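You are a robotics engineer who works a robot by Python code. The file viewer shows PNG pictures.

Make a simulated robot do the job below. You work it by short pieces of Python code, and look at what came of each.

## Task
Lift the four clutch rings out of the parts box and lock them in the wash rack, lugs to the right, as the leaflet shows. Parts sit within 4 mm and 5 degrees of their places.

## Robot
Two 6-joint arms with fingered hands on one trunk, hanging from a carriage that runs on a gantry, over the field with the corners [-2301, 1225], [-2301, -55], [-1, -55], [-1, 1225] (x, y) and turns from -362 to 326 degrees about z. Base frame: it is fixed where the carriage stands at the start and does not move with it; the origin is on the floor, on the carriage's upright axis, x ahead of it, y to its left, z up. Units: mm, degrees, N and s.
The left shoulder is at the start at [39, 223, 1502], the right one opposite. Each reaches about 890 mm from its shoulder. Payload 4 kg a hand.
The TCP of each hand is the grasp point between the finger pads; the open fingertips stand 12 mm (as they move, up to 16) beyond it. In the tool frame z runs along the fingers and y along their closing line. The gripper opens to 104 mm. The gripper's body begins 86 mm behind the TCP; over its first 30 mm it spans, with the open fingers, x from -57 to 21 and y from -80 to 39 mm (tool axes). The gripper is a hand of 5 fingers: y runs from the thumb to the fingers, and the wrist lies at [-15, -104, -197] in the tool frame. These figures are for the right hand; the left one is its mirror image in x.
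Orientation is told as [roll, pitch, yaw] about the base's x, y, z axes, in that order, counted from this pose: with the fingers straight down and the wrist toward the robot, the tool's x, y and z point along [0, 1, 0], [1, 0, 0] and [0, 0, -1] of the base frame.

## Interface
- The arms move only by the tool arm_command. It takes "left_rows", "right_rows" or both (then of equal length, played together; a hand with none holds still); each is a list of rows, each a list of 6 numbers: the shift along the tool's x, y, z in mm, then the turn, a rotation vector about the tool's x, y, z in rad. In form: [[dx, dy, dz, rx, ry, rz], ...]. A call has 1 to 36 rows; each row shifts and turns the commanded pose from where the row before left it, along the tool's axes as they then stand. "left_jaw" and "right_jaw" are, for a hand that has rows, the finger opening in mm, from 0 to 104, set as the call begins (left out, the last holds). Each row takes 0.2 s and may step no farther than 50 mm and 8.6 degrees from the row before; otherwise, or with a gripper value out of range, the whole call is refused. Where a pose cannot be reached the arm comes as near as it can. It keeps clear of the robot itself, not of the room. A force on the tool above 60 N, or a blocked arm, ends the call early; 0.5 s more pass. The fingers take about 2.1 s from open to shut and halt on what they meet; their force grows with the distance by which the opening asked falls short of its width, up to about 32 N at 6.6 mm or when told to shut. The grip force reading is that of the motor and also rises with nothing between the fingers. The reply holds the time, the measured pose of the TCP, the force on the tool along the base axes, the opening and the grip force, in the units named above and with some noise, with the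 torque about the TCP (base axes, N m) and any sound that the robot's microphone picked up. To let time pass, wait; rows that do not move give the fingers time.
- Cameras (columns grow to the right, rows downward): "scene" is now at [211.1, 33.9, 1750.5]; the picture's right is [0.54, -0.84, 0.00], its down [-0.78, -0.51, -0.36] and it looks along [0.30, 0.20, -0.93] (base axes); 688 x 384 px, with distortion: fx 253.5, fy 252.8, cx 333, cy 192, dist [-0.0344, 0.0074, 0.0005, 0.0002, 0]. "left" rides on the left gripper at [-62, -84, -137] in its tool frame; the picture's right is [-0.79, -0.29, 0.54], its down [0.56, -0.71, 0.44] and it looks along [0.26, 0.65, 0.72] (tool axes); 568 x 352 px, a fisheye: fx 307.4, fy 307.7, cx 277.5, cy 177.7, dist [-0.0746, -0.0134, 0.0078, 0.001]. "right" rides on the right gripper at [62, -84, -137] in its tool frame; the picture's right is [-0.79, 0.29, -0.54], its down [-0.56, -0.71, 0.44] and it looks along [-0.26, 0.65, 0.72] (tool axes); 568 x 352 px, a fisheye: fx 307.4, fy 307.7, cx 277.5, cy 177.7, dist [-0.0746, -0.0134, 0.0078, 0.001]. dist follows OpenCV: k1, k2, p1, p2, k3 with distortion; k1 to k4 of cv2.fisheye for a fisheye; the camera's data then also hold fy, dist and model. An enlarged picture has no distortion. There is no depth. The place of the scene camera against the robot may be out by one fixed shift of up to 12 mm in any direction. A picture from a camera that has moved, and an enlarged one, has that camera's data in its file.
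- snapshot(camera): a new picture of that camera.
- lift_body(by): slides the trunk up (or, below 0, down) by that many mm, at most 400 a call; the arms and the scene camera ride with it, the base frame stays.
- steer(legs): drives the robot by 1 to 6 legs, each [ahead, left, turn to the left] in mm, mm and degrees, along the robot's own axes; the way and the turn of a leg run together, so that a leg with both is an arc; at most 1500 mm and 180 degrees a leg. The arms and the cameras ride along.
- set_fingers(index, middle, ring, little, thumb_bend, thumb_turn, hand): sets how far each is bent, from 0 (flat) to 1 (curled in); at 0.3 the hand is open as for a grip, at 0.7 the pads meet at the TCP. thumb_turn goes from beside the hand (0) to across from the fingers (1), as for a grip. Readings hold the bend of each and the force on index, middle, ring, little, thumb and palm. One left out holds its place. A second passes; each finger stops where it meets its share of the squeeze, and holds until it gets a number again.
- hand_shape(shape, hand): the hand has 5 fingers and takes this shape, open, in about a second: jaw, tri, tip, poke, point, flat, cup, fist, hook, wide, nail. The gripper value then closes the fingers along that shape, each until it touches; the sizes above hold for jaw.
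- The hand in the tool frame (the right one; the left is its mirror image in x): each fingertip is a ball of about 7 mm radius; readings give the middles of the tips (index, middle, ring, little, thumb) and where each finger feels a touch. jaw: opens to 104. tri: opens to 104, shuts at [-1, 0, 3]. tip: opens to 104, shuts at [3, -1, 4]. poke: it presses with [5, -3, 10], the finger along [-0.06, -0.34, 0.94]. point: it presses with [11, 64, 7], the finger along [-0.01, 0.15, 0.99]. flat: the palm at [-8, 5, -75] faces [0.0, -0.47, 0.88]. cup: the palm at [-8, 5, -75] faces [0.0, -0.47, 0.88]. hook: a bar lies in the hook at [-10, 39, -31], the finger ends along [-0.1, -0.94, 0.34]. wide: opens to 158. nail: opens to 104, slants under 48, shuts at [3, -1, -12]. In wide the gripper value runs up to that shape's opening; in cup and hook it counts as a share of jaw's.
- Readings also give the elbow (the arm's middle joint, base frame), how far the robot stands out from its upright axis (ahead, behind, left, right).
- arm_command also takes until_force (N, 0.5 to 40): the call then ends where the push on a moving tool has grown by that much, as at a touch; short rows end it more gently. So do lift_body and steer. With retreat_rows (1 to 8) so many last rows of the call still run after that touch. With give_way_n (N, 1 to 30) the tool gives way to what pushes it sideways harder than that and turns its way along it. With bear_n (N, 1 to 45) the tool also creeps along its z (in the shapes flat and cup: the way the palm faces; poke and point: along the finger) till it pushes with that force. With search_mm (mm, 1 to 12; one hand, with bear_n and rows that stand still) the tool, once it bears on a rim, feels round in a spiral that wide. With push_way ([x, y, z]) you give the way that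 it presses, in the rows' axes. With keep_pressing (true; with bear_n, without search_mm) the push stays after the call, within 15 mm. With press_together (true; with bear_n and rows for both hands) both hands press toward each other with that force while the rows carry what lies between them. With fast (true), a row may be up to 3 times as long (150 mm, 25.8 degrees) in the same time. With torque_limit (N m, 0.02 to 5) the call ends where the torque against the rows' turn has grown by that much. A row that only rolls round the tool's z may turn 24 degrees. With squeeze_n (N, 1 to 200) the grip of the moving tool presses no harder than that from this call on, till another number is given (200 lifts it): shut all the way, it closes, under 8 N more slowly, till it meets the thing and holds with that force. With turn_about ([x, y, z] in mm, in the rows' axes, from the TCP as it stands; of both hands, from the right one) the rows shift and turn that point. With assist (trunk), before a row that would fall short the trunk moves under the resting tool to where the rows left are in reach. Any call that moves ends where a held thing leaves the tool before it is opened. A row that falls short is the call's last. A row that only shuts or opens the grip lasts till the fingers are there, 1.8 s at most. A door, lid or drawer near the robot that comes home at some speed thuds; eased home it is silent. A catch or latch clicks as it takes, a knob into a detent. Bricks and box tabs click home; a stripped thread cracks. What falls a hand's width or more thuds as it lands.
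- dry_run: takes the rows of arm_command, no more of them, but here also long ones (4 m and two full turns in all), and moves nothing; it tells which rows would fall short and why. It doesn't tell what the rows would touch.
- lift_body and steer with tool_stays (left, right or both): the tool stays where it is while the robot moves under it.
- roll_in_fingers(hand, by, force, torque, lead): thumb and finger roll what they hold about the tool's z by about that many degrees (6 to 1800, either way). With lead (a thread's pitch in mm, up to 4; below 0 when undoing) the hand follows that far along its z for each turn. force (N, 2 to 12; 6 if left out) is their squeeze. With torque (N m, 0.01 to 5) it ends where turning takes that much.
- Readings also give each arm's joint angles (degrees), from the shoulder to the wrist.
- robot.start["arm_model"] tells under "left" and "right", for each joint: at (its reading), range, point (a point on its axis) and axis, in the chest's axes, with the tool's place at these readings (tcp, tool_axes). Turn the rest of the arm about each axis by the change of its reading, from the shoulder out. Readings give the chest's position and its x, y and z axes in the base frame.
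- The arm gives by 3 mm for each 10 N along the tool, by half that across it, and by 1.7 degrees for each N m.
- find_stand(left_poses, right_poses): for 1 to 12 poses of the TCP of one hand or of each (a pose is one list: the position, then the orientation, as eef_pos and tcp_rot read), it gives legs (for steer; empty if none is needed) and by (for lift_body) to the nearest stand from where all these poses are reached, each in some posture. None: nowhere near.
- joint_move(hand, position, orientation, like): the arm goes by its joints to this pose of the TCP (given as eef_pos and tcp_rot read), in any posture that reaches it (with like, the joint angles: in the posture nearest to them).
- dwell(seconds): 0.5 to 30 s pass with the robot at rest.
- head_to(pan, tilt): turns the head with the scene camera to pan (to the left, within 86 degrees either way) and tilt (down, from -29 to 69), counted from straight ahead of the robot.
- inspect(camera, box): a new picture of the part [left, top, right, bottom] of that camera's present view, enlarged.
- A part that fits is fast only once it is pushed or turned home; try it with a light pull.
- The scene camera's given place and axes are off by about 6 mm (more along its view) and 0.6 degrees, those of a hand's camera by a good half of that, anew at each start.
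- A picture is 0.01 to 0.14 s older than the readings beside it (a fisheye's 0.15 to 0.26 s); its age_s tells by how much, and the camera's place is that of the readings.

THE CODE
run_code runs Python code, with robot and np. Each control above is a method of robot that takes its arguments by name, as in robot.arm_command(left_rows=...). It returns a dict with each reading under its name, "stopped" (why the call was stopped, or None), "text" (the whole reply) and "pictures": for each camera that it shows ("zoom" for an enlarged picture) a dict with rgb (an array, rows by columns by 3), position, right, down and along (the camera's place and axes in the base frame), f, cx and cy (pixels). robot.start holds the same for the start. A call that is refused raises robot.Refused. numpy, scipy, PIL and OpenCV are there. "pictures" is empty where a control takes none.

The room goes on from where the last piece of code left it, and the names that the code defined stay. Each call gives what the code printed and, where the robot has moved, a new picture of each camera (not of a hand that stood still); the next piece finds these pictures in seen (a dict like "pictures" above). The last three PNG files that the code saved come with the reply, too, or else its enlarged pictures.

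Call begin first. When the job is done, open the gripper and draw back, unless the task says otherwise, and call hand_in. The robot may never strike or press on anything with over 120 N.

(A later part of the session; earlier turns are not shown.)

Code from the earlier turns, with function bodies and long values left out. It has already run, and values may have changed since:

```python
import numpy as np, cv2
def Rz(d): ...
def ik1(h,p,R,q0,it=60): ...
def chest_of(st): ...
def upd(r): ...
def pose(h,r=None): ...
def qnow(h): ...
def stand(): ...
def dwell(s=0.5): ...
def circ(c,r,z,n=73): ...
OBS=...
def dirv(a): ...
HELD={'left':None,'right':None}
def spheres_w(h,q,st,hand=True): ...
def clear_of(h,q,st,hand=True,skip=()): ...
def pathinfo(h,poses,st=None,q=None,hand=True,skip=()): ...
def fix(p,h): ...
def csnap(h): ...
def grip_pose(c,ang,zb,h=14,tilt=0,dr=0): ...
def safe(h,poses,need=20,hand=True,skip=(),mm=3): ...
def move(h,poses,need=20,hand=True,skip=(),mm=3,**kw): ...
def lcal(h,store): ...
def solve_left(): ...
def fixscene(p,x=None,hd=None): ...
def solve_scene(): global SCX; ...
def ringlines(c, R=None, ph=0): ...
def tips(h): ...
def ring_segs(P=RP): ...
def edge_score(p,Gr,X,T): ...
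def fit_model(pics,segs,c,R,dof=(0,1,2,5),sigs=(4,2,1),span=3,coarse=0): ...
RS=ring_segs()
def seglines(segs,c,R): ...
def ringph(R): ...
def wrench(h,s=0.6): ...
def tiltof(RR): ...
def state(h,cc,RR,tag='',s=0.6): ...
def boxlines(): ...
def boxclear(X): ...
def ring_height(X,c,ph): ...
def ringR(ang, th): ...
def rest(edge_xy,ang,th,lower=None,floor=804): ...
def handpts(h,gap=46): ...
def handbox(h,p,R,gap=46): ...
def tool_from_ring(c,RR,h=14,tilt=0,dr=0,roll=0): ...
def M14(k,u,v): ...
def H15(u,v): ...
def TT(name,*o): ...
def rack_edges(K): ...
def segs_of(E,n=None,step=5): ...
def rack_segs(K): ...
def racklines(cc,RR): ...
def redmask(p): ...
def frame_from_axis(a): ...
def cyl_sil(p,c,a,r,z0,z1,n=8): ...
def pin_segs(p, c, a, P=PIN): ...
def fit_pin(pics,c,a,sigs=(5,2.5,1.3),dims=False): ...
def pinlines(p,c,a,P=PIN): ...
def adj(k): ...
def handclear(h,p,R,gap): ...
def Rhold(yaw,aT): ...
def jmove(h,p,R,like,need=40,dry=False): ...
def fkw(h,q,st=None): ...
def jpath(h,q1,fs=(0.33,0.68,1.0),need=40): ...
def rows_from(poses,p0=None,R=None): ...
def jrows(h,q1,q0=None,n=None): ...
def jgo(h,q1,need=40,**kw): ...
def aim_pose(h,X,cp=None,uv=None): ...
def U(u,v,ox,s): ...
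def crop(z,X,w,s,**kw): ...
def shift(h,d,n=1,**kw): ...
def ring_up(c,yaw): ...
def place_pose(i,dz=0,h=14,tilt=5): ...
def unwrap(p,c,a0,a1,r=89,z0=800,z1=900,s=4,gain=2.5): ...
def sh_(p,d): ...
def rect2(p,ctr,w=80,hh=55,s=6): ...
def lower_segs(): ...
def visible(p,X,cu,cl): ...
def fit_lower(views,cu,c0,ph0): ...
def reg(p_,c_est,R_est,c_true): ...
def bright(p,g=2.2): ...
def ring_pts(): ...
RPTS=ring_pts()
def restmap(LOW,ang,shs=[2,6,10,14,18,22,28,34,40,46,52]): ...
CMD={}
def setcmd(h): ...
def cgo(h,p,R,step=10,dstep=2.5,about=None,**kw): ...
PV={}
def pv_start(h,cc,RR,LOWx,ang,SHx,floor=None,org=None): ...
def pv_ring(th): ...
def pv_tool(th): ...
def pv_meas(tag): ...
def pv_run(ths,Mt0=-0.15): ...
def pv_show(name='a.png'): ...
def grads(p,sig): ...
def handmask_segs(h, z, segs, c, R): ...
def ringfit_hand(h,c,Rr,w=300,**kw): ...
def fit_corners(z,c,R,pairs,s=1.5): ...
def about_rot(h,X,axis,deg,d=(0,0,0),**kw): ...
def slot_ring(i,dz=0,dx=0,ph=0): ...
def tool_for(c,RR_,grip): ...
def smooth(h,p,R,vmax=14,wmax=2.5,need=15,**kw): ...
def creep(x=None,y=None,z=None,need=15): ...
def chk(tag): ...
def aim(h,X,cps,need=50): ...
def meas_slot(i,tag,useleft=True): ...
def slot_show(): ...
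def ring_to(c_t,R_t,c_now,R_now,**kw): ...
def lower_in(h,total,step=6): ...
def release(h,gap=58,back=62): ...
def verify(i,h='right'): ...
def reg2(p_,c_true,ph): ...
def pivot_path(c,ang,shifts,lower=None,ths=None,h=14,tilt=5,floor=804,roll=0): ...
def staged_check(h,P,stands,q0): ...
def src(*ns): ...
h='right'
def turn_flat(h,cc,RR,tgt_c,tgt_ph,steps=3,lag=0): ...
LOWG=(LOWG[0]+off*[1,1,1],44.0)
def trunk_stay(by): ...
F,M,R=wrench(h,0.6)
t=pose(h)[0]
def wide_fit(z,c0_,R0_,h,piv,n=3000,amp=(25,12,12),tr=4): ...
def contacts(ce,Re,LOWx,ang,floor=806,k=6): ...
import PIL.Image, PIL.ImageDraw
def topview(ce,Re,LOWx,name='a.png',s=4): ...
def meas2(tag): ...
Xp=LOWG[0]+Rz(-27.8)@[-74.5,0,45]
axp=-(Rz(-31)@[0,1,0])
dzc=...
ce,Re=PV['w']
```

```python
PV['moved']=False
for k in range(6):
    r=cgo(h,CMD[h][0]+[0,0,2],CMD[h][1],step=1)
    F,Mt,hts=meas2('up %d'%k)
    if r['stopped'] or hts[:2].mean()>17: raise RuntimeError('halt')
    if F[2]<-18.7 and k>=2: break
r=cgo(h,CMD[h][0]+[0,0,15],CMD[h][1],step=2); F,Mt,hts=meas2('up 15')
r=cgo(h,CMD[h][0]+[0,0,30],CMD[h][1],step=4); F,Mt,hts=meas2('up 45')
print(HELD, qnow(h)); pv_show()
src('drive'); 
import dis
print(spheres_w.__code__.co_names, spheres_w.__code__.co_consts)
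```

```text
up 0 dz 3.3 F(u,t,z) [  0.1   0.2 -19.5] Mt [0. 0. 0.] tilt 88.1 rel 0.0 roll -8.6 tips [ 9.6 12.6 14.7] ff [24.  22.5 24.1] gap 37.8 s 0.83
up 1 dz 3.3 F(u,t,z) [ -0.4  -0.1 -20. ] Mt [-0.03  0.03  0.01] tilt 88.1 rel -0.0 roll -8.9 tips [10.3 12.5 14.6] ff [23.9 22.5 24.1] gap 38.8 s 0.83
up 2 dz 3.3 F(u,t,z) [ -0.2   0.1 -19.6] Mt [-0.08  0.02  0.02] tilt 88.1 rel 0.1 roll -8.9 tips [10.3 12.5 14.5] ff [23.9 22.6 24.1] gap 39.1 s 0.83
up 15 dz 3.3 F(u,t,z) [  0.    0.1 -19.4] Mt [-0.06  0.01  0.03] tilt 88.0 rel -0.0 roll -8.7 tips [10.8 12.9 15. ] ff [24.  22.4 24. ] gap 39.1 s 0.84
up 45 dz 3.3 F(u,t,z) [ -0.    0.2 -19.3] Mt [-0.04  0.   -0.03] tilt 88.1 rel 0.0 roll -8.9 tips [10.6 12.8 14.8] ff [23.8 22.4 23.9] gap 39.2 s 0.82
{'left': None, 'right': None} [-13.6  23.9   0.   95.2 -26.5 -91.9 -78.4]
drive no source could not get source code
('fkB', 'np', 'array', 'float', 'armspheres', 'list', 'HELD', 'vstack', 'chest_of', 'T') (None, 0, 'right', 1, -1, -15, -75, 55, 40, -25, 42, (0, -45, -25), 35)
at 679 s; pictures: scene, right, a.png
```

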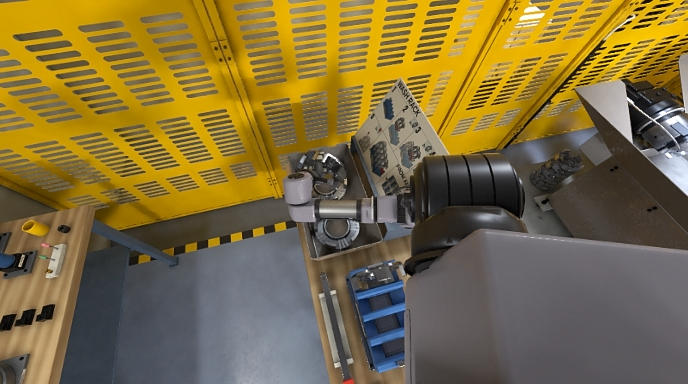

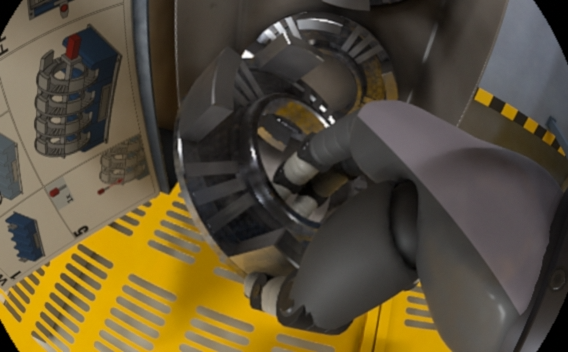

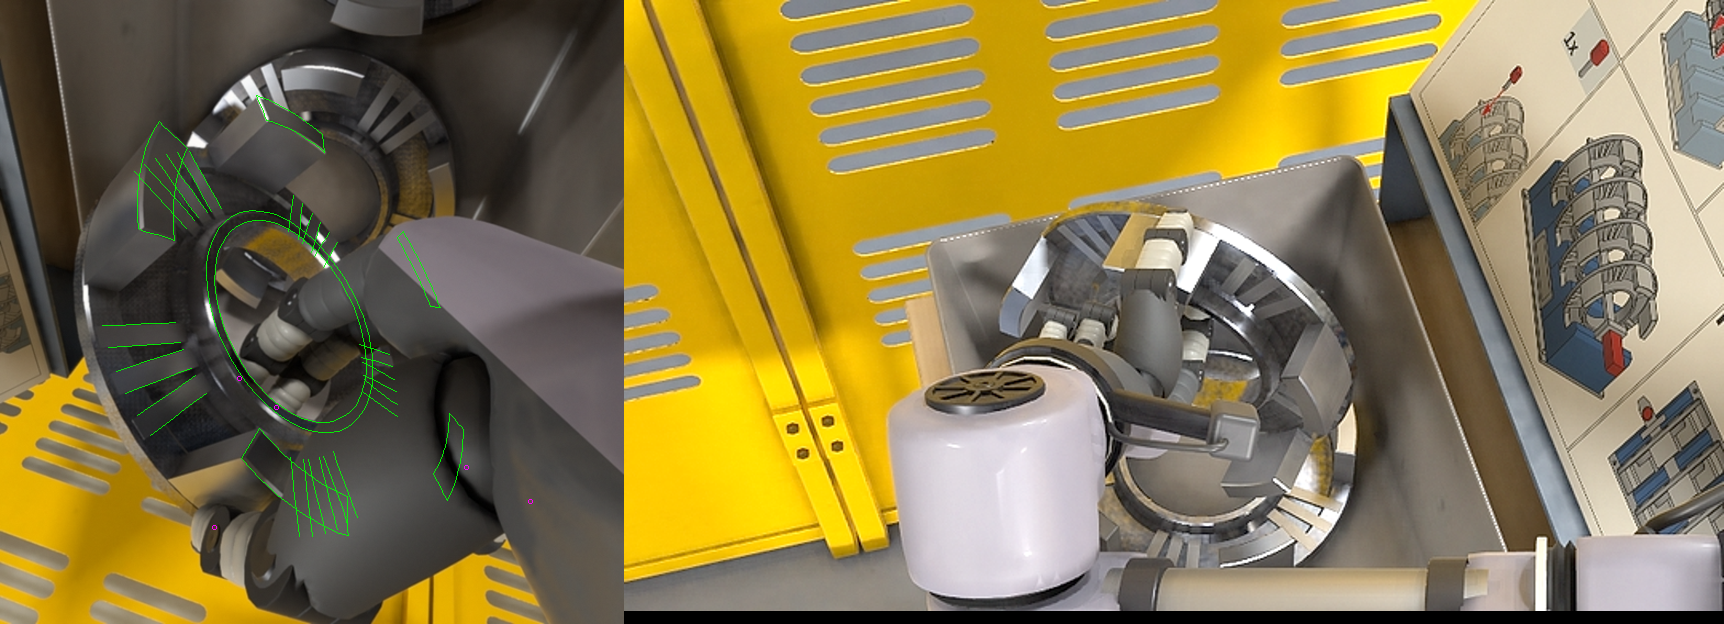

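```python
def set_held(h):
    cT,RT=PV['ce']; HELD[h]=[(cT+RT@np.r_[66*dirv(a)[:2],24],25) for a in range(0,360,20)]
set_held(h)
try: print(clear_of(h,qnow(h),stand()), spheres_w(h,qnow(h),stand())[0].shape)
except Exception as e:
    print('ERR',e); dis.dis(spheres_w)
r=upd(robot.lift_body(by=100.,until_force=20)); print(r['stopped'],stand()); setcmd(h); chk('raised')
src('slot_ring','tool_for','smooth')
print(PV['w'][0],pose(h)[0],qnow(h))
```

```text
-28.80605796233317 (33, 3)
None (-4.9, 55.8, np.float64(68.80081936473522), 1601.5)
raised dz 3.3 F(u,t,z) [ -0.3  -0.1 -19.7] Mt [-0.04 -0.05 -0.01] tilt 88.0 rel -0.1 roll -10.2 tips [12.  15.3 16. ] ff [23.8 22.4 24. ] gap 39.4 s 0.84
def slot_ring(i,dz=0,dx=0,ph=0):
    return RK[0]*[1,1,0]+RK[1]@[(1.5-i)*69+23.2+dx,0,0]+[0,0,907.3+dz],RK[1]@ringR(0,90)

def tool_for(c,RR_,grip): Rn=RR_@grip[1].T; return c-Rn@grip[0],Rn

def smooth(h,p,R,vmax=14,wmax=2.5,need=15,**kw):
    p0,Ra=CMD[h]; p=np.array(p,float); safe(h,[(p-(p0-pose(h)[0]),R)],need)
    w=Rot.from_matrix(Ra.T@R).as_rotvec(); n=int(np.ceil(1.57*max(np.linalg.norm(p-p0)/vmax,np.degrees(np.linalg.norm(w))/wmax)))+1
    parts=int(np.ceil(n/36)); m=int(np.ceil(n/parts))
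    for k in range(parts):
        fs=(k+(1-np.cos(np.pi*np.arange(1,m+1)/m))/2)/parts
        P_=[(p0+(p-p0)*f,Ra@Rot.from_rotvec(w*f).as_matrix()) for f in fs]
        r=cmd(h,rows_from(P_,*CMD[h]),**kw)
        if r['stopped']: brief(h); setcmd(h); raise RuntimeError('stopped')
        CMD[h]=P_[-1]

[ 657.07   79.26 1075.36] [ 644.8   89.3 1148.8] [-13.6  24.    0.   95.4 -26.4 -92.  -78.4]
at 686 s; pictures: scene, right, left, 1178_zoom.png
```

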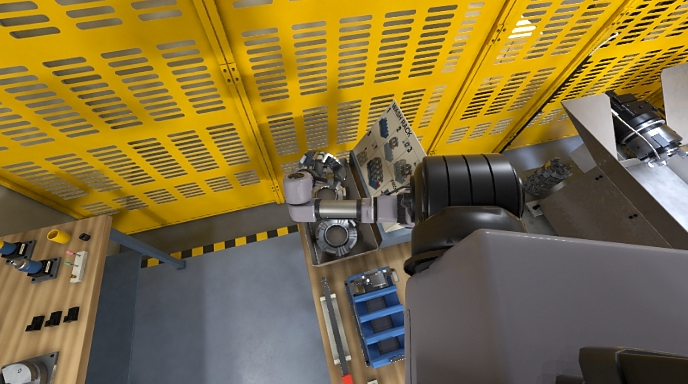

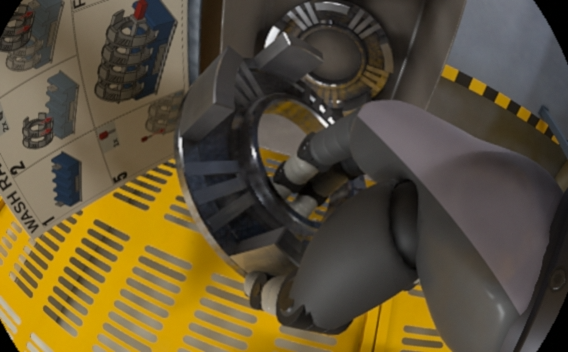

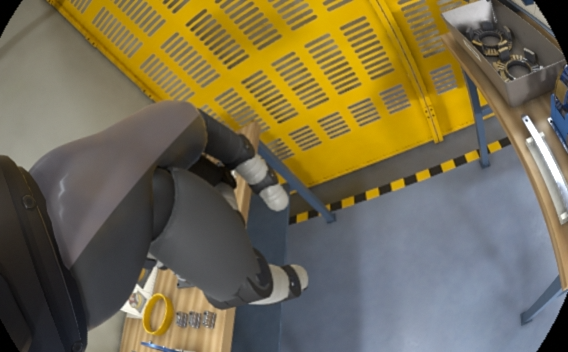

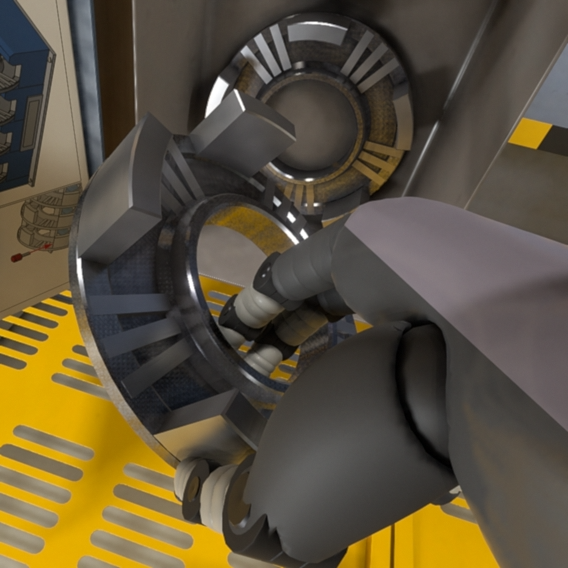

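```python
def plan_place(i,ST,up=50):
    grip=PV['ce']; s0=np.array(stand()); q0=qnow(h); t,R=pose(h)
    inf=pathinfo(h,[(t+[0,0,up],R)]); print('up',inf); q1=inf['q']
    s1=np.r_[ST[:2],s0[2:]]; s2=np.r_[ST[:3],s0[3]]
    for hh,qq in [('right',q1),('left',qnow('left'))]:
        print(hh,'translate',[round(clear_of(hh,qq,s0+(s1-s0)*f)) for f in np.linspace(0,1,9)],'turn',[round(clear_of(hh,qq,s1+(s2-s1)*f)) for f in np.linspace(0,1,6)])
    p2,R2=fkw(h,q1,s2); print('tool after drive',p2)
    hov=tool_for(*slot_ring(i,dz=112+s0[3]-ST[3]),grip); inf=pathinfo(h,[hov],st=s2,q=q1); print('to hover',hov[0],inf)
    if inf:
        inf=pathinfo(h,[tool_for(*slot_ring(i,dz=0),grip)],st=ST,q=inf['q'],hand=False); print('seat',inf)
        if inf:
            p_,R_=tool_for(*slot_ring(i,dz=0),grip); print('back',pathinfo(h,[(p_+[-62,0,0],R_),(p_+[-87,0,70],R_)],st=ST,q=inf['q'],hand=False))
plan_place(1,(-640,170,40,1480))
```

```text
up {'q': array([-14.7,  28.3,   0. , 104.3, -22.4, -99.8, -80.6]), 'mm': 15, 'cl': 97, 'sv': 85}
right translate [118, 121, 121, 111, 63, 61, 92, 153, 180] turn [180, 146, 121, 113, 117, 137]
left translate [508, 537, 525, 512, 499, 487, 474, 462, 450] turn [450, 447, 449, 456, 467, 483]
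Traceback (most recent call last):
  File "code119", line 13, in <module>
    plan_place(1,(-640,170,40,1480))
    ~~~~~~~~~~^^^^^^^^^^^^^^^^^^^^^^
  File "code119", line 7, in plan_place
    p2,R2=fkw(h,q1,s2); print('tool after drive',p2)
          ~~~^^^^^^^^^
  File "code54", line 3, in fkw
    c,C=chest_of(st or stand()); p,R=fk(h,q); return C@p+c,C@R
                 ^^^^^^^^^^^^^
ValueError: The truth value of an array with more than one element is ambiguous. Use a.any() or a.all()
at 686 s; pictures: none, as the robot has not moved
```

```python
def plan_place(i,ST,up=50):
    grip=PV['ce']; s0=np.array(stand()); q0=qnow(h); t,R=pose(h)
    inf=pathinfo(h,[(t+[0,0,up],R)]); print('up',inf); q1=inf['q']
    s1=np.r_[ST[:2],s0[2:]]; s2=np.r_[ST[:3],s0[3]]
    for hh,qq in [('right',q1),('left',qnow('left'))]:
        print(hh,'translate',[round(clear_of(hh,qq,s0+(s1-s0)*f)) for f in np.linspace(0,1,9)],'turn',[round(clear_of(hh,qq,s1+(s2-s1)*f)) for f in np.linspace(0,1,6)],'arc',[round(clear_of(hh,qq,s0+(s2-s0)*f)) for f in np.linspace(0,1,9)])
    s2=tuple(s2); p2,R2=fkw(h,q1,s2); print('tool after drive',p2)
    hov=tool_for(*slot_ring(i,dz=112+s0[3]-ST[3]),grip); inf=pathinfo(h,[hov],st=s2,q=q1); print('to hover',hov[0],inf)
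    if inf:
        inf=pathinfo(h,[tool_for(*slot_ring(i,dz=0),grip)],st=ST,q=inf['q'],hand=False); print('seat',inf)
        if inf:
            p_,R_=tool_for(*slot_ring(i,dz=0),grip); print('back',pathinfo(h,[(p_+[-62,0,0],R_),(p_+[-87,0,70],R_)],st=ST,q=inf['q'],hand=False))
plan_place(1,(-640,170,40,1480),up=30)
plan_place(1,(-640,170,50,1480),up=30)
```

```text
up {'q': array([-14.3,  26.4,   0. , 100.7, -24.1, -96.5, -79.8]), 'mm': 18, 'cl': 101, 'sv': 91}
right translate [101, 101, 101, 100, 46, 46, 82, 147, 162] turn [162, 130, 102, 93, 97, 120] arc [101, 101, 101, 91, 30, 19, 50, 111, 120]
left translate [508, 537, 525, 512, 499, 487, 474, 462, 450] turn [450, 447, 449, 456, 467, 483] arc [508, 535, 522, 511, 502, 495, 489, 485, 483]
tool after drive [ -54.21 -113.32 1179.01]
to hover [ 172.34    2.08 1213.53] {'q': array([  -6.1,   43.2,    0. ,   86.5,    7.6,  -36.3, -131.2]), 'mm': 24, 'cl': 66, 'sv': 70}
seat {'q': array([   2.8,   31. ,    0. ,   61.7,    0.1,  -18.9, -137.7]), 'mm': 34, 'cl': 78, 'sv': 36}
back {'q': array([ -20.4,   39.7,    0. ,   94.5,   -9.6,  -33.8, -114.7]), 'mm': 40, 'cl': 74, 'sv': 37}
up {'q': array([-14.3,  26.4,   0. , 100.7, -24.1, -96.5, -79.8]), 'mm': 18, 'cl': 101, 'sv': 91}
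right translate [101, 101, 101, 100, 46, 46, 82, 147, 162] turn [162, 144, 119, 103, 93, 94] arc [101, 101, 101, 96, 35, 19, 40, 101, 94]
left translate [508, 537, 525, 512, 499, 487, 474, 462, 450] turn [450, 448, 447, 449, 453, 459] arc [508, 536, 522, 510, 498, 487, 476, 467, 459]
tool after drive [ -13.91   -7.3  1179.01]
to hover [ 172.34    2.08 1213.53] {'q': array([-36.8,  65.6,   0. ,  85.6, -15.3, -26.1, -73. ]), 'mm': 24, 'cl': 66, 'sv': 29}
seat {'q': array([-14.2,  41.6,   0. ,  61.3, -24.1, -12.7, -93.2]), 'mm': 37, 'cl': 63, 'sv': 17}
back {'q': array([-45. ,  58.7,   0. ,  93.1, -31.5, -32.3, -62.2]), 'mm': 21, 'cl': 72, 'sv': 19}
at 686 s; pictures: none, as the robot has not moved
```

```python
def scan_place(i,stands,q0=np.array([-20,50,0,100,0,-50,-110.]),top=10):
    grip=PV['ce']; out=[]
    p_,R_=tool_for(*slot_ring(i,dz=0),grip)
    for ST in stands:
        c,C=chest_of(ST); q,e=ik1(h,C.T@(p_+[0,0,112]-c),C.T@R_,q0.copy(),80)
        if e>1: continue
        inf=pathinfo(h,[(p_,R_),(p_+[-62,0,0],R_),(p_+[-87,0,70],R_)],st=ST,q=q,hand=False)
        if inf: out.append((min(inf['mm']*2,inf['cl'],inf['sv']),ST,q.round(0),{k:v for k,v in inf.items() if k!='q'}))
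    out.sort(key=lambda a:-a[0])
    for o in out[:top]: print(o)
scan_place(1,[(x,y,hd,z) for x in [-560,-600,-640,-680] for y in [120,170,220] for hd in [30,35,40,45] for z in [1400,1440,1480]],top=14)
```

```text
(67, (-640, 120, 40, 1400), array([  -1.,   44.,    0.,   98.,   10.,  -52., -133.]), {'mm': 35, 'cl': 74, 'sv': 67})
(62, (-560, 120, 35, 1440), array([  -5.,   31.,    0.,  106.,   -0.,  -54., -138.]), {'mm': 31, 'cl': 74, 'sv': 62})
(60, (-600, 170, 35, 1400), array([  -6.,   46.,    0.,  104.,   11.,  -51., -133.]), {'mm': 30, 'cl': 74, 'sv': 62})
(59, (-560, 120, 40, 1440), array([ -15.,   42.,    0.,  108.,   -2.,  -51., -122.]), {'mm': 30, 'cl': 72, 'sv': 59})
(58, (-560, 170, 35, 1440), array([ -13.,   42.,    0.,  106.,    3.,  -47., -128.]), {'mm': 31, 'cl': 74, 'sv': 58})
(58, (-600, 120, 35, 1400), array([   3.,   34.,    0.,  103.,    6.,  -58., -142.]), {'mm': 29, 'cl': 74, 'sv': 72})
(58, (-600, 120, 35, 1440), array([   2.,   31.,    0.,   98.,    3.,  -52., -143.]), {'mm': 29, 'cl': 74, 'sv': 59})
(58, (-600, 120, 40, 1400), array([  -9.,   47.,    0.,  106.,    7.,  -54., -125.]), {'mm': 29, 'cl': 74, 'sv': 62})
(57, (-600, 120, 40, 1440), array([  -8.,   41.,    0.,  101.,    3.,  -49., -128.]), {'mm': 35, 'cl': 74, 'sv': 57})
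(57, (-600, 170, 35, 1440), array([  -5.,   40.,    0.,   99.,    8.,  -47., -136.]), {'mm': 31, 'cl': 74, 'sv': 57})
(56, (-680, 170, 40, 1400), array([  -0.,   51.,    0.,   89.,   19.,  -44., -136.]), {'mm': 28, 'cl': 74, 'sv': 58})
(54, (-600, 120, 45, 1440), array([ -22.,   54.,    0.,  103.,   -1.,  -45., -106.]), {'mm': 34, 'cl': 68, 'sv': 54})
(54, (-640, 120, 40, 1440), array([  -0.,   40.,    0.,   93.,    7.,  -47., -135.]), {'mm': 34, 'cl': 74, 'sv': 54})
(54, (-680, 120, 40, 1400), array([   8.,   42.,    0.,   89.,   13.,  -51., -141.]), {'mm': 27, 'cl': 74, 'sv': 62})
at 686 s; pictures: none, as the robot has not moved
```

```python
STP=(-600,140,40,1440)
plan_place(1,STP,up=45)
smooth(h,CMD[h][0]+[0,0,45],CMD[h][1],vmax=8); chk('up')
creep(x=STP[0],y=STP[1]); chk('moved')
def creep_turn(hd,need=30):
    s=np.array(stand()); t=s.copy(); t[2]=hd
    cl=min(clear_of(hh,qnow(hh),s+(t-s)*f) for hh in ['left','right'] for f in np.linspace(0,1,12)); print('turn clear',round(cl))
    if cl<need: raise RuntimeError('not clear')
    r=upd(robot.steer(legs=[[0.,0.,float(hd-s[2])]],until_force=20)); print(r['stopped'],stand(),r['clock'])
    for hh in ['left','right']: setcmd(hh)
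    if r['stopped']: raise RuntimeError('stopped')
```

```text
up {'q': array([-14.6,  27.8,   0. , 103.4, -22.8, -99. , -80.4]), 'mm': 16, 'cl': 94, 'sv': 87}
right translate [116, 116, 116, 116, 65, 47, 61, 111, 162] turn [162, 129, 112, 109, 119, 146] arc [116, 108, 116, 111, 53, 34, 47, 103, 146]
left translate [508, 541, 531, 522, 513, 503, 494, 485, 476] turn [476, 473, 475, 482, 494, 510] arc [508, 539, 529, 521, 515, 511, 509, 508, 510]
tool after drive [ -14.45 -143.57 1193.95]
to hover [ 172.34    2.08 1253.53] {'q': array([ -11.8,   45.6,    0. ,  101. ,    3.8,  -46.3, -123.4]), 'mm': 20, 'cl': 102, 'sv': 77}
seat {'q': array([  -5.8,   31.4,    0. ,   80.5,   -5.8,  -30.6, -129.3]), 'mm': 43, 'cl': 74, 'sv': 56}
back {'q': array([ -24.9,   39.7,    0. ,  108.5,  -11.2,  -44.6, -113.3]), 'mm': 36, 'cl': 73, 'sv': 57}
path {'q': array([-14.8,  27.8,   0. , 103.5, -22.8, -98.8, -80.5]), 'mm': 16, 'cl': 94, 'sv': 87}
up dz 3.3 F(u,t,z) [ -0.1   0.3 -19.7] Mt [-0.04 -0.04  0.02] tilt 88.8 rel 0.7 roll -9.7 tips [ 9.6 12.8 12.8] ff [23.8 22.4 24.1] gap 39.4 s 0.82
drive clearance 48
creep None [-595.    137.8    69.06 1599.6 ] 701.0
moved dz 3.3 F(u,t,z) [  0.3   0.1 -19.8] Mt [-0.05  0.01  0.02] tilt 89.3 rel 1.3 roll -9.6 tips [ 9.7 12.8 12.4] ff [23.7 22.  23.9] gap 39.4 s 0.87
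at 701 s; pictures: scene, right, left, 1183_zoom.png, 1187_zoom.png
```

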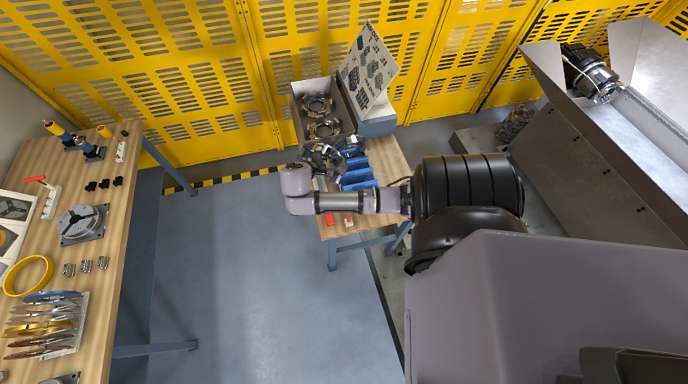

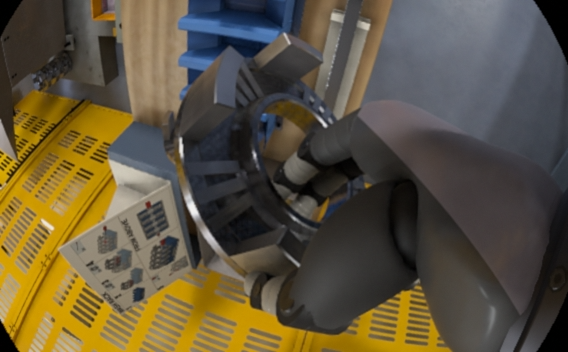

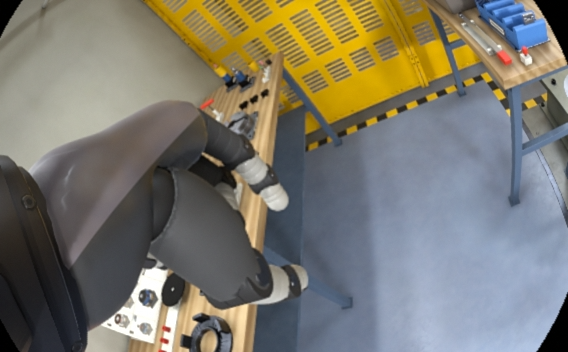

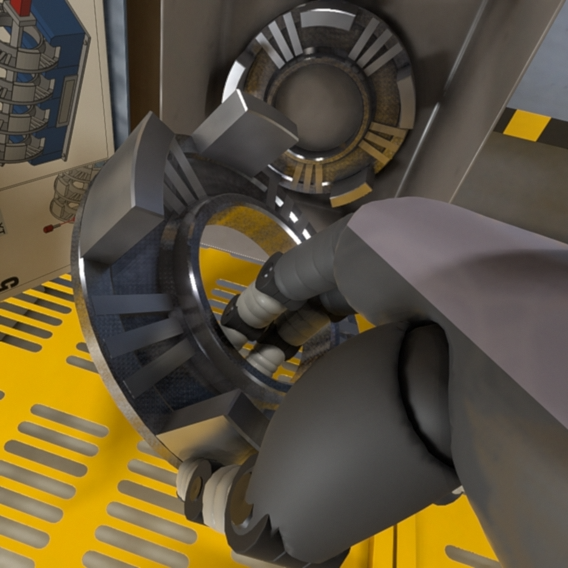

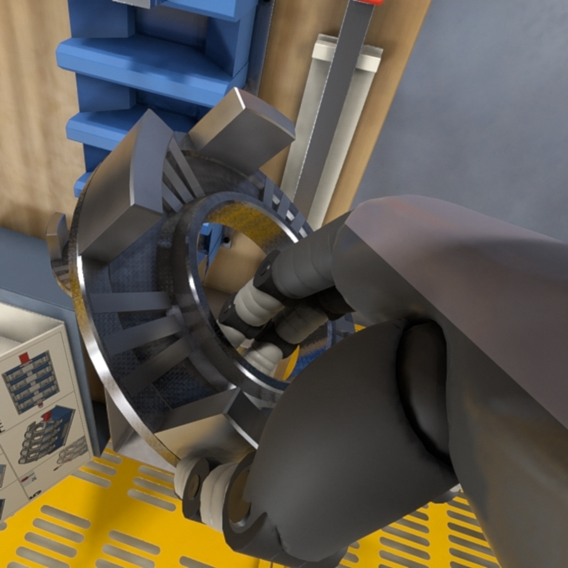

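```python
creep_turn(40); chk('turned')
s=stand()
smooth(h,*tool_for(*slot_ring(1,dz=125+s[3]-STP[3]),PV['ce'])); chk('above')
creep(z=STP[3]); 
F,Mt,c2,R2=meas_slot(1,'hover'); slot_show()
```

```text
turn clear 110
None (-595.1, 138.2, np.float64(40.24645151753931), 1599.6) 705.9
turned dz 3.3 F(u,t,z) [ -0.1   0.  -19.5] Mt [-0.06  0.02 -0.01] tilt 89.2 rel 1.1 roll -10.1 tips [ 9.9 13.1 12.7] ff [23.8 22.1 24. ] gap 39.4 s 0.89
path {'q': array([ -12.3,   47.7,    0. ,  103.5,    6. ,  -49.5, -122.7]), 'mm': 20, 'cl': 110, 'sv': 70}
above dz 3.3 F(u,t,z) [ -0.2  -0.4 -19.6] Mt [-0.1   0.01 -0.04] tilt 89.5 rel 0.8 roll -10.8 tips [10.7 14.2 14. ] ff [23.3 22.3 23.8] gap 39.8 s 0.88
drive clearance 21
creep None [-594.3   136.9    40.27 1441.9 ] 726.8
hover dz 3.3 F(u,t,z) [ -0.1  -0.  -19.6] Mt [-0.06 -0.03 -0.07] tilt 89.2 rel 0.5 roll -11.1 tips [11.8 15.4 15.4] ff [23.3 22.5 24. ] gap 39.6 s 0.90
   rack seen off [0.6 0.6 0.8] ring-slot own [ -1.1   0.1 121.6] both [  0.1   0.5 120.7] rot [-1.   0.7 -1.9] bottom x -1.0
at 727 s; pictures: scene, right, left, a.png
```

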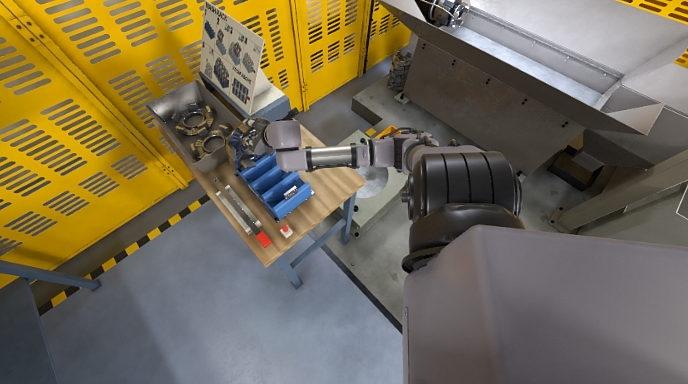

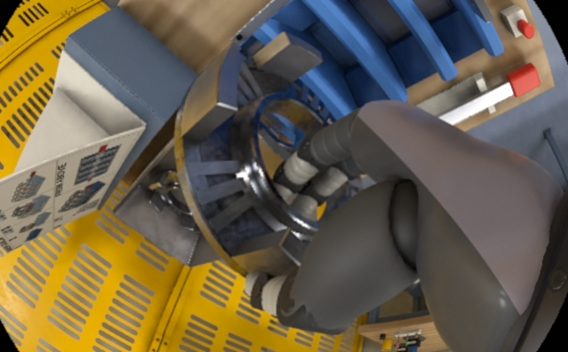

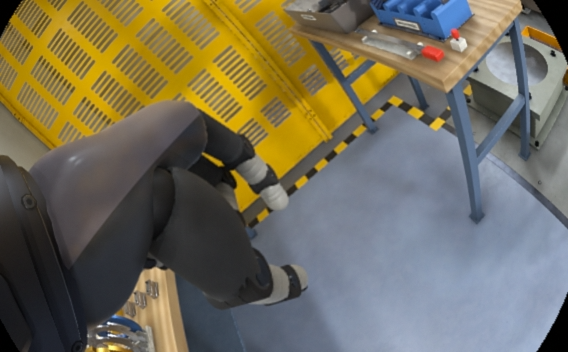

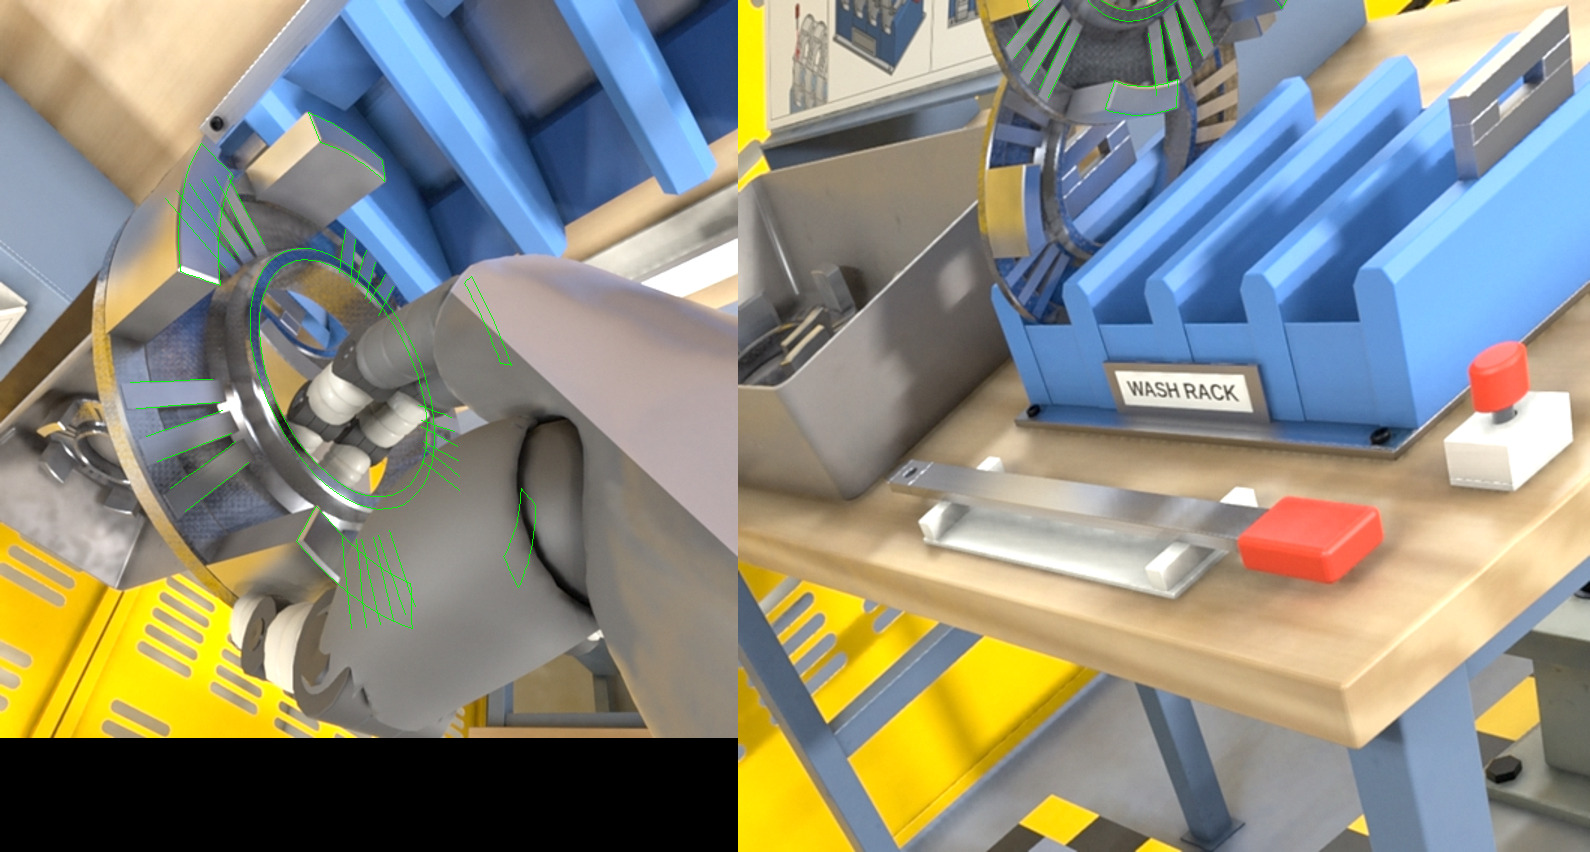

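```python
cpL=csnap('left')['position']; print(cpL)
print(aim('left',[130,6,920],[cpL])); dwell(0.6)
F,Mt,c2,R2=meas_slot(1,'hover')
ring_to(*slot_ring(1,dz=78,dx=0.5),c2,R2)
F,Mt,c2,R2=meas_slot(1,'76'); slot_show()
```

```text
[-550.65  576.04 1236.98]
path {'q': array([ -0.1,  42.6,   0. , 125. ,  94.8, -62.3, -30.1]), 'mm': 15, 'cl': 436, 'sv': 59}
left t=729 stop: None pos [-393.4  559.1 1149.1] rot [-16.2 -30.5 -15. ] F [ 0.3 -0.6 -0.5] M [ 0.01  0.02 -0.02] gap 38.4 grip 0.1 ff [0.  0.  0.  0.1 0.  0. ] q [  0.3  41.4   0.  124.6  94.2 -63.3 -30.3]
   > left joints allow a turn about the tool's z of: [60.0, -90.0]
True
hover dz 3.3 F(u,t,z) [  0.1   0.3 -20. ] Mt [-0.12 -0.03 -0.02] tilt 89.2 rel 0.5 roll -11.0 tips [11.7 15.3 15.3] ff [23.3 22.5 24. ] gap 39.6 s 0.90
   rack seen off [0.5 0.2 1. ] ring-slot own [ -1.    1.1 121.2] both [ -0.1   1.2 120.9] rot [-1.   0.6 -1.6] bottom x -1.0
path {'q': array([ -11.7,   41.7,    0. ,   96.9,    2.5,  -41.8, -125.8]), 'mm': 44, 'cl': 8, 'sv': 78}
76 dz 3.3 F(u,t,z) [ -0.3  -0.1 -19.3] Mt [-0.12 -0.   -0.11] tilt 89.7 rel 0.5 roll -11.1 tips [11.7 15.3 15.3] ff [23.2 22.7 23.9] gap 39.6 s 0.90
   rack seen off [ 0.4 -0.9  1.2] ring-slot own [ 0.3 -0.3 78. ] both [ 0.8 -0.1 77.7] rot [-0.4  0.2  0.4] bottom x 0.6
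at 733 s; pictures: scene, right, left, a.png
```

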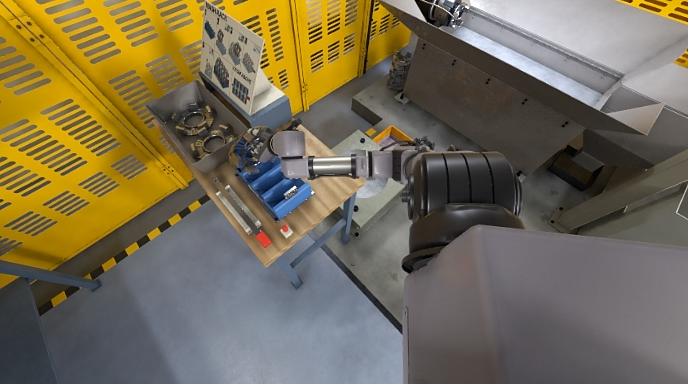

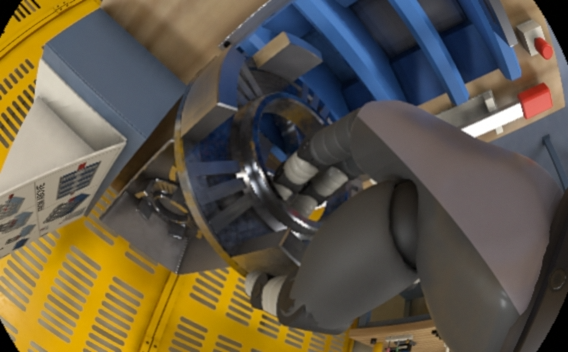

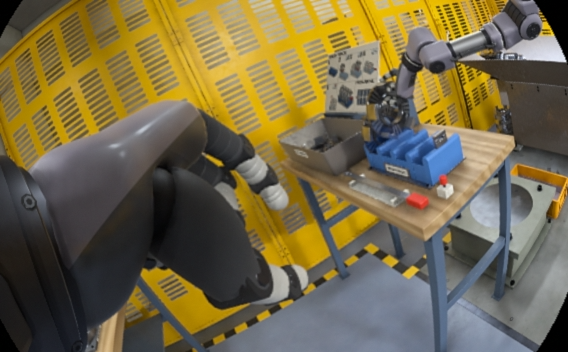

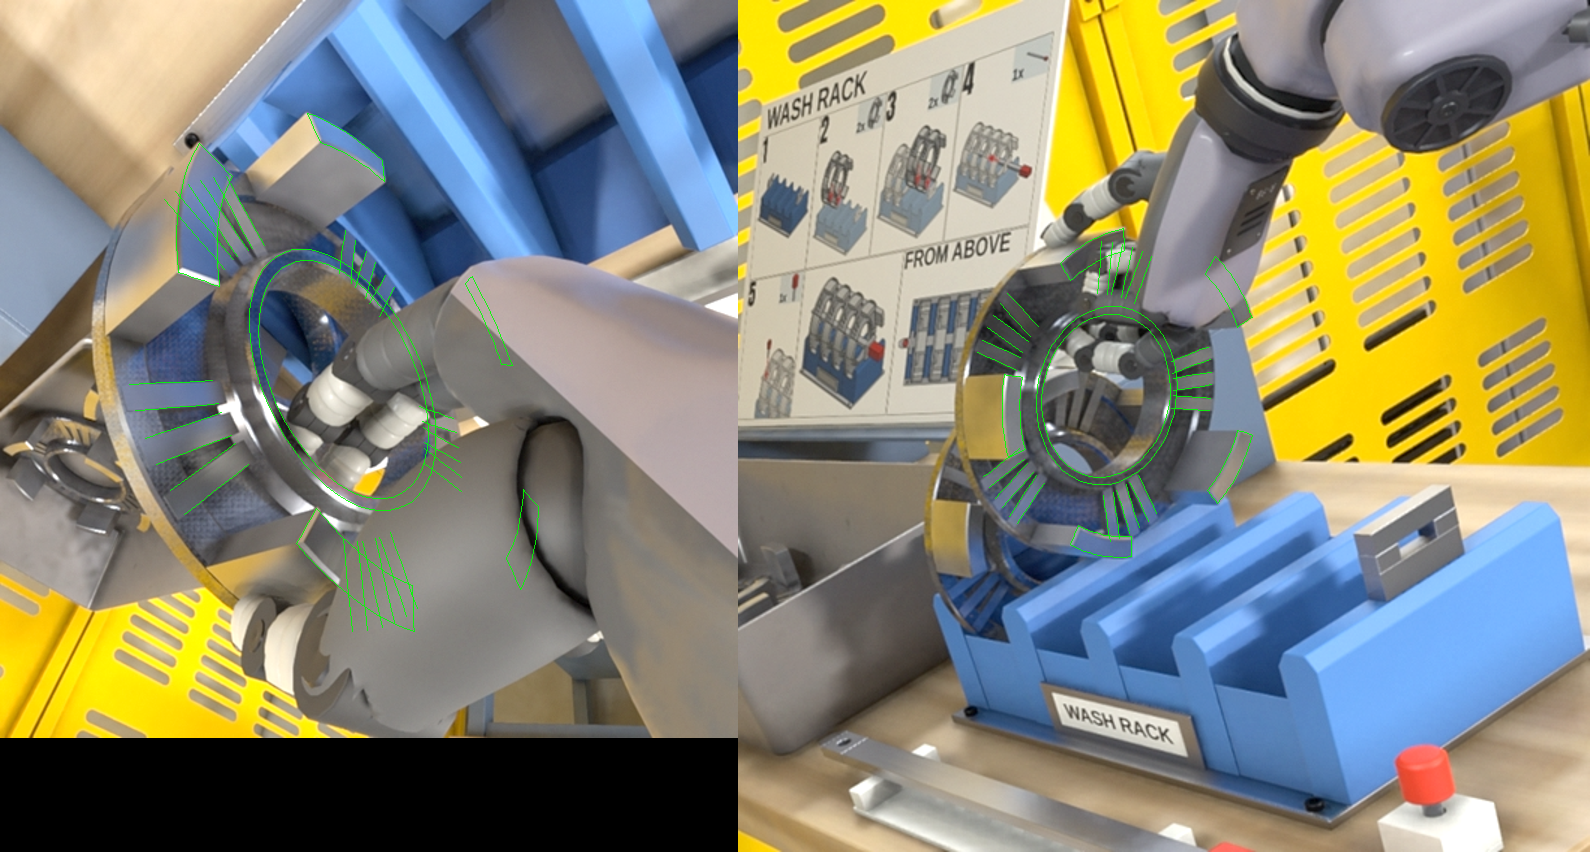

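```python
d=lower_in(h,40); F,Mt,c2,R2=meas_slot(1,'half')
if F[2]<-17:
    d=lower_in(h,50); F,Mt,c2,R2=meas_slot(1,'down')
slot_show()
```

```text
down 6 z 1053.2 F [  0.2   0.4 -19.8] Mt [-0.12  0.04 -0.09] ff [23.1 22.6 23.9]
down 12 z 1047.8 F [  0.2   0.  -19.5] Mt [-0.12 -0.03 -0.07] ff [23.  22.7 23.9]
down 18 z 1041.5 F [  0.2   0.5 -19.8] Mt [-0.13 -0.01 -0.08] ff [23.3 22.7 23.8]
down 24 z 1034.9 F [ -0.3   0.1 -19.6] Mt [-0.13  0.03 -0.08] ff [23.2 22.6 23.9]
down 30 z 1030.2 F [  0.2  -0.  -19.3] Mt [-0.13 -0.   -0.1 ] ff [23.1 22.6 23.8]
down 36 z 1023.3 F [  0.3   0.3 -19.6] Mt [-0.11  0.05 -0.06] ff [23.  22.6 24. ]
down 42 z 1018.6 F [ -0.1   0.3 -19.9] Mt [-0.1  -0.01 -0.08] ff [23.2 22.6 23.9]
half dz 3.3 F(u,t,z) [ -0.   -0.1 -19.4] Mt [-0.13  0.01 -0.02] tilt 89.9 rel 0.7 roll -11.4 tips [12.1 15.8 15.6] ff [23.  22.5 23.8] gap 39.6 s 0.87
   rack seen off [ 1.5 -0.8  0.6] ring-slot own [ 0.1 -0.1 37.9] both [ 0.5  0.1 37.2] rot [-0.5  0.2  0.4] bottom x 0.3
down 6 z 1011.3 F [  0.1  -0.2 -19.7] Mt [-0.11 -0.   -0.07] ff [23.  22.6 23.9]
down 12 z 1005.1 F [  0.   -0.1 -19.6] Mt [-0.18 -0.02 -0.07] ff [23.  22.5 23.8]
down 18 z 999.2 F [  0.1  -0.1 -19.8] Mt [-0.09  0.01 -0.05] ff [23.  22.6 23.9]
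down 24 z 993.7 F [  0.3  -0.5 -19.3] Mt [-0.12  0.01 -0.1 ] ff [23.1 22.6 23.9]
down 30 z 988.9 F [  0.   -0.3 -19.7] Mt [-0.11  0.07 -0.09] ff [23.1 22.7 23.9]
down 36 z 982.0 F [ -0.1  -0.6 -18.9] Mt [-0.09  0.   -0.04] ff [22.7 22.3 24.3]
down 42 z 979.0 F [-1.5 -1.7 -4.7] Mt [-0.03 -0.01 -0.  ] ff [18.2 17.4 29.7]
down 44 z 978.6 F [-0.5 -0.1 -0.2] Mt [ 0.04 -0.01  0.02] ff [16.2 15.5 30.7]
down dz 3.3 F(u,t,z) [ 0.2 -0.7  0.7] Mt [-0.01  0.01  0.01] tilt 90.8 rel 1.1 roll -11.4 tips [10.1 13.3 13.2] ff [16.1 15.5 30.8] gap 36.7 s 0.78
   rack seen off [ 0.1 -0.4  0.2] ring-slot own [ 0.4 -1.4  3.5] both [ 1.9 -0.9  1. ] rot [-0.3  0.4  0.3] bottom x 1.3
at 757 s; pictures: scene, right, a.png
```

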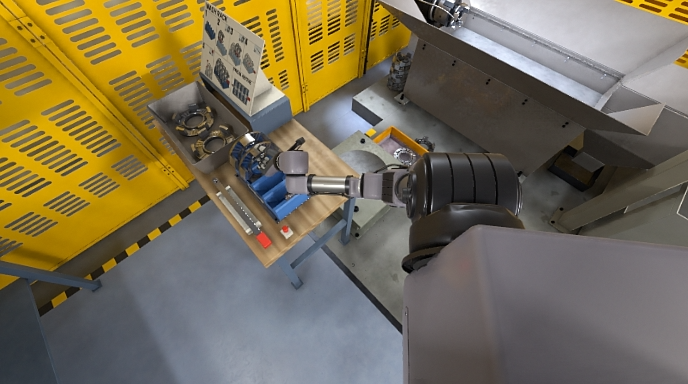

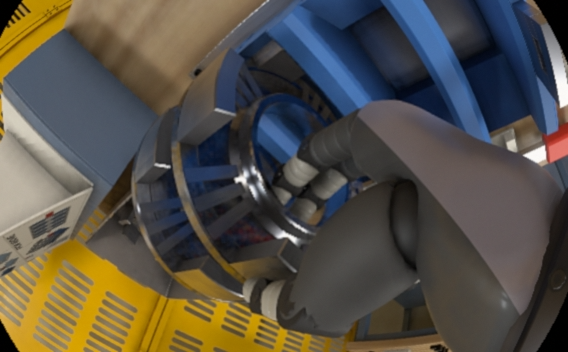

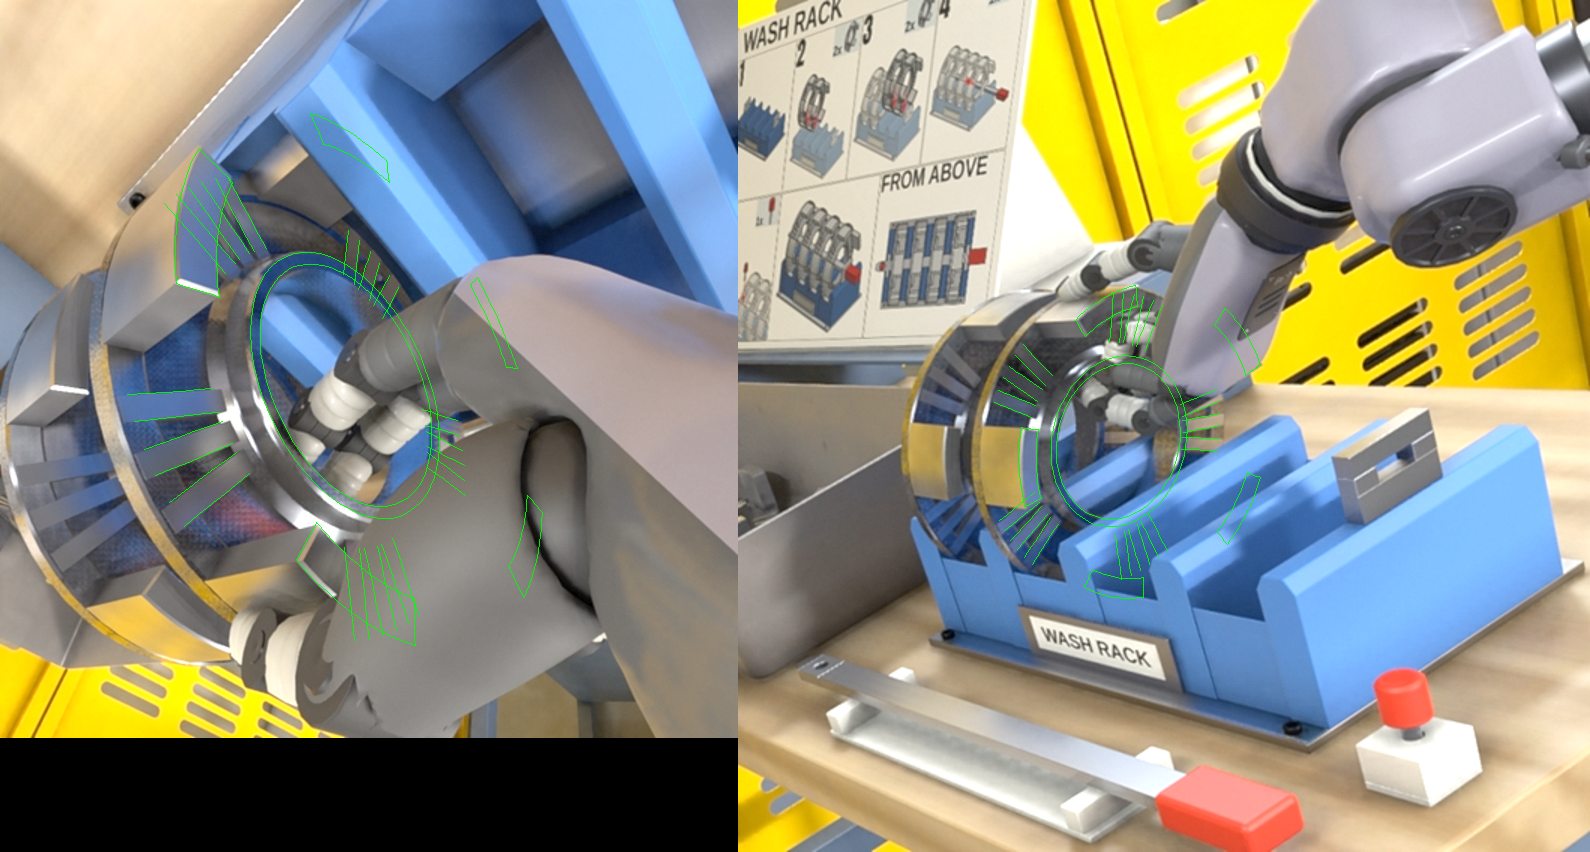

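```python
release(h); verify(1)
OBS['rings']=([143,-84,800],[262,96,998]); print(stand(),qnow(h),pose(h)[0])
```

```text
right t=761 stop: None pos [173.1   0.1 976.8] rot [-94.   87.1  97.9] F [-0.2 -0.8  0.5] M [ 0.   -0.01  0.01] gap 57.3 grip 0.1 ff [0.  0.  0.  0.1 0.1 0.1] q [  -7.6   32.1    0.    81.5   -4.2  -29.2 -129.6]
   > right joints allow a turn about the tool's z of: [30.0, -120.0]
None
right [ 1.9 -1.4  0.4]
left [0.5 0.6 1.5]
slot 1 offset [-0.4  0.   1.3] rot [-0.2 -0.7  0.6] 0.79
(-595.1, 136.2, np.float64(40.27067642272147), 1439.7) [ -26.4   40.     0.   108.1  -11.   -42.4 -112.9] [  87.4    0.4 1042.6]
at 765 s; pictures: scene, right, a.png
```

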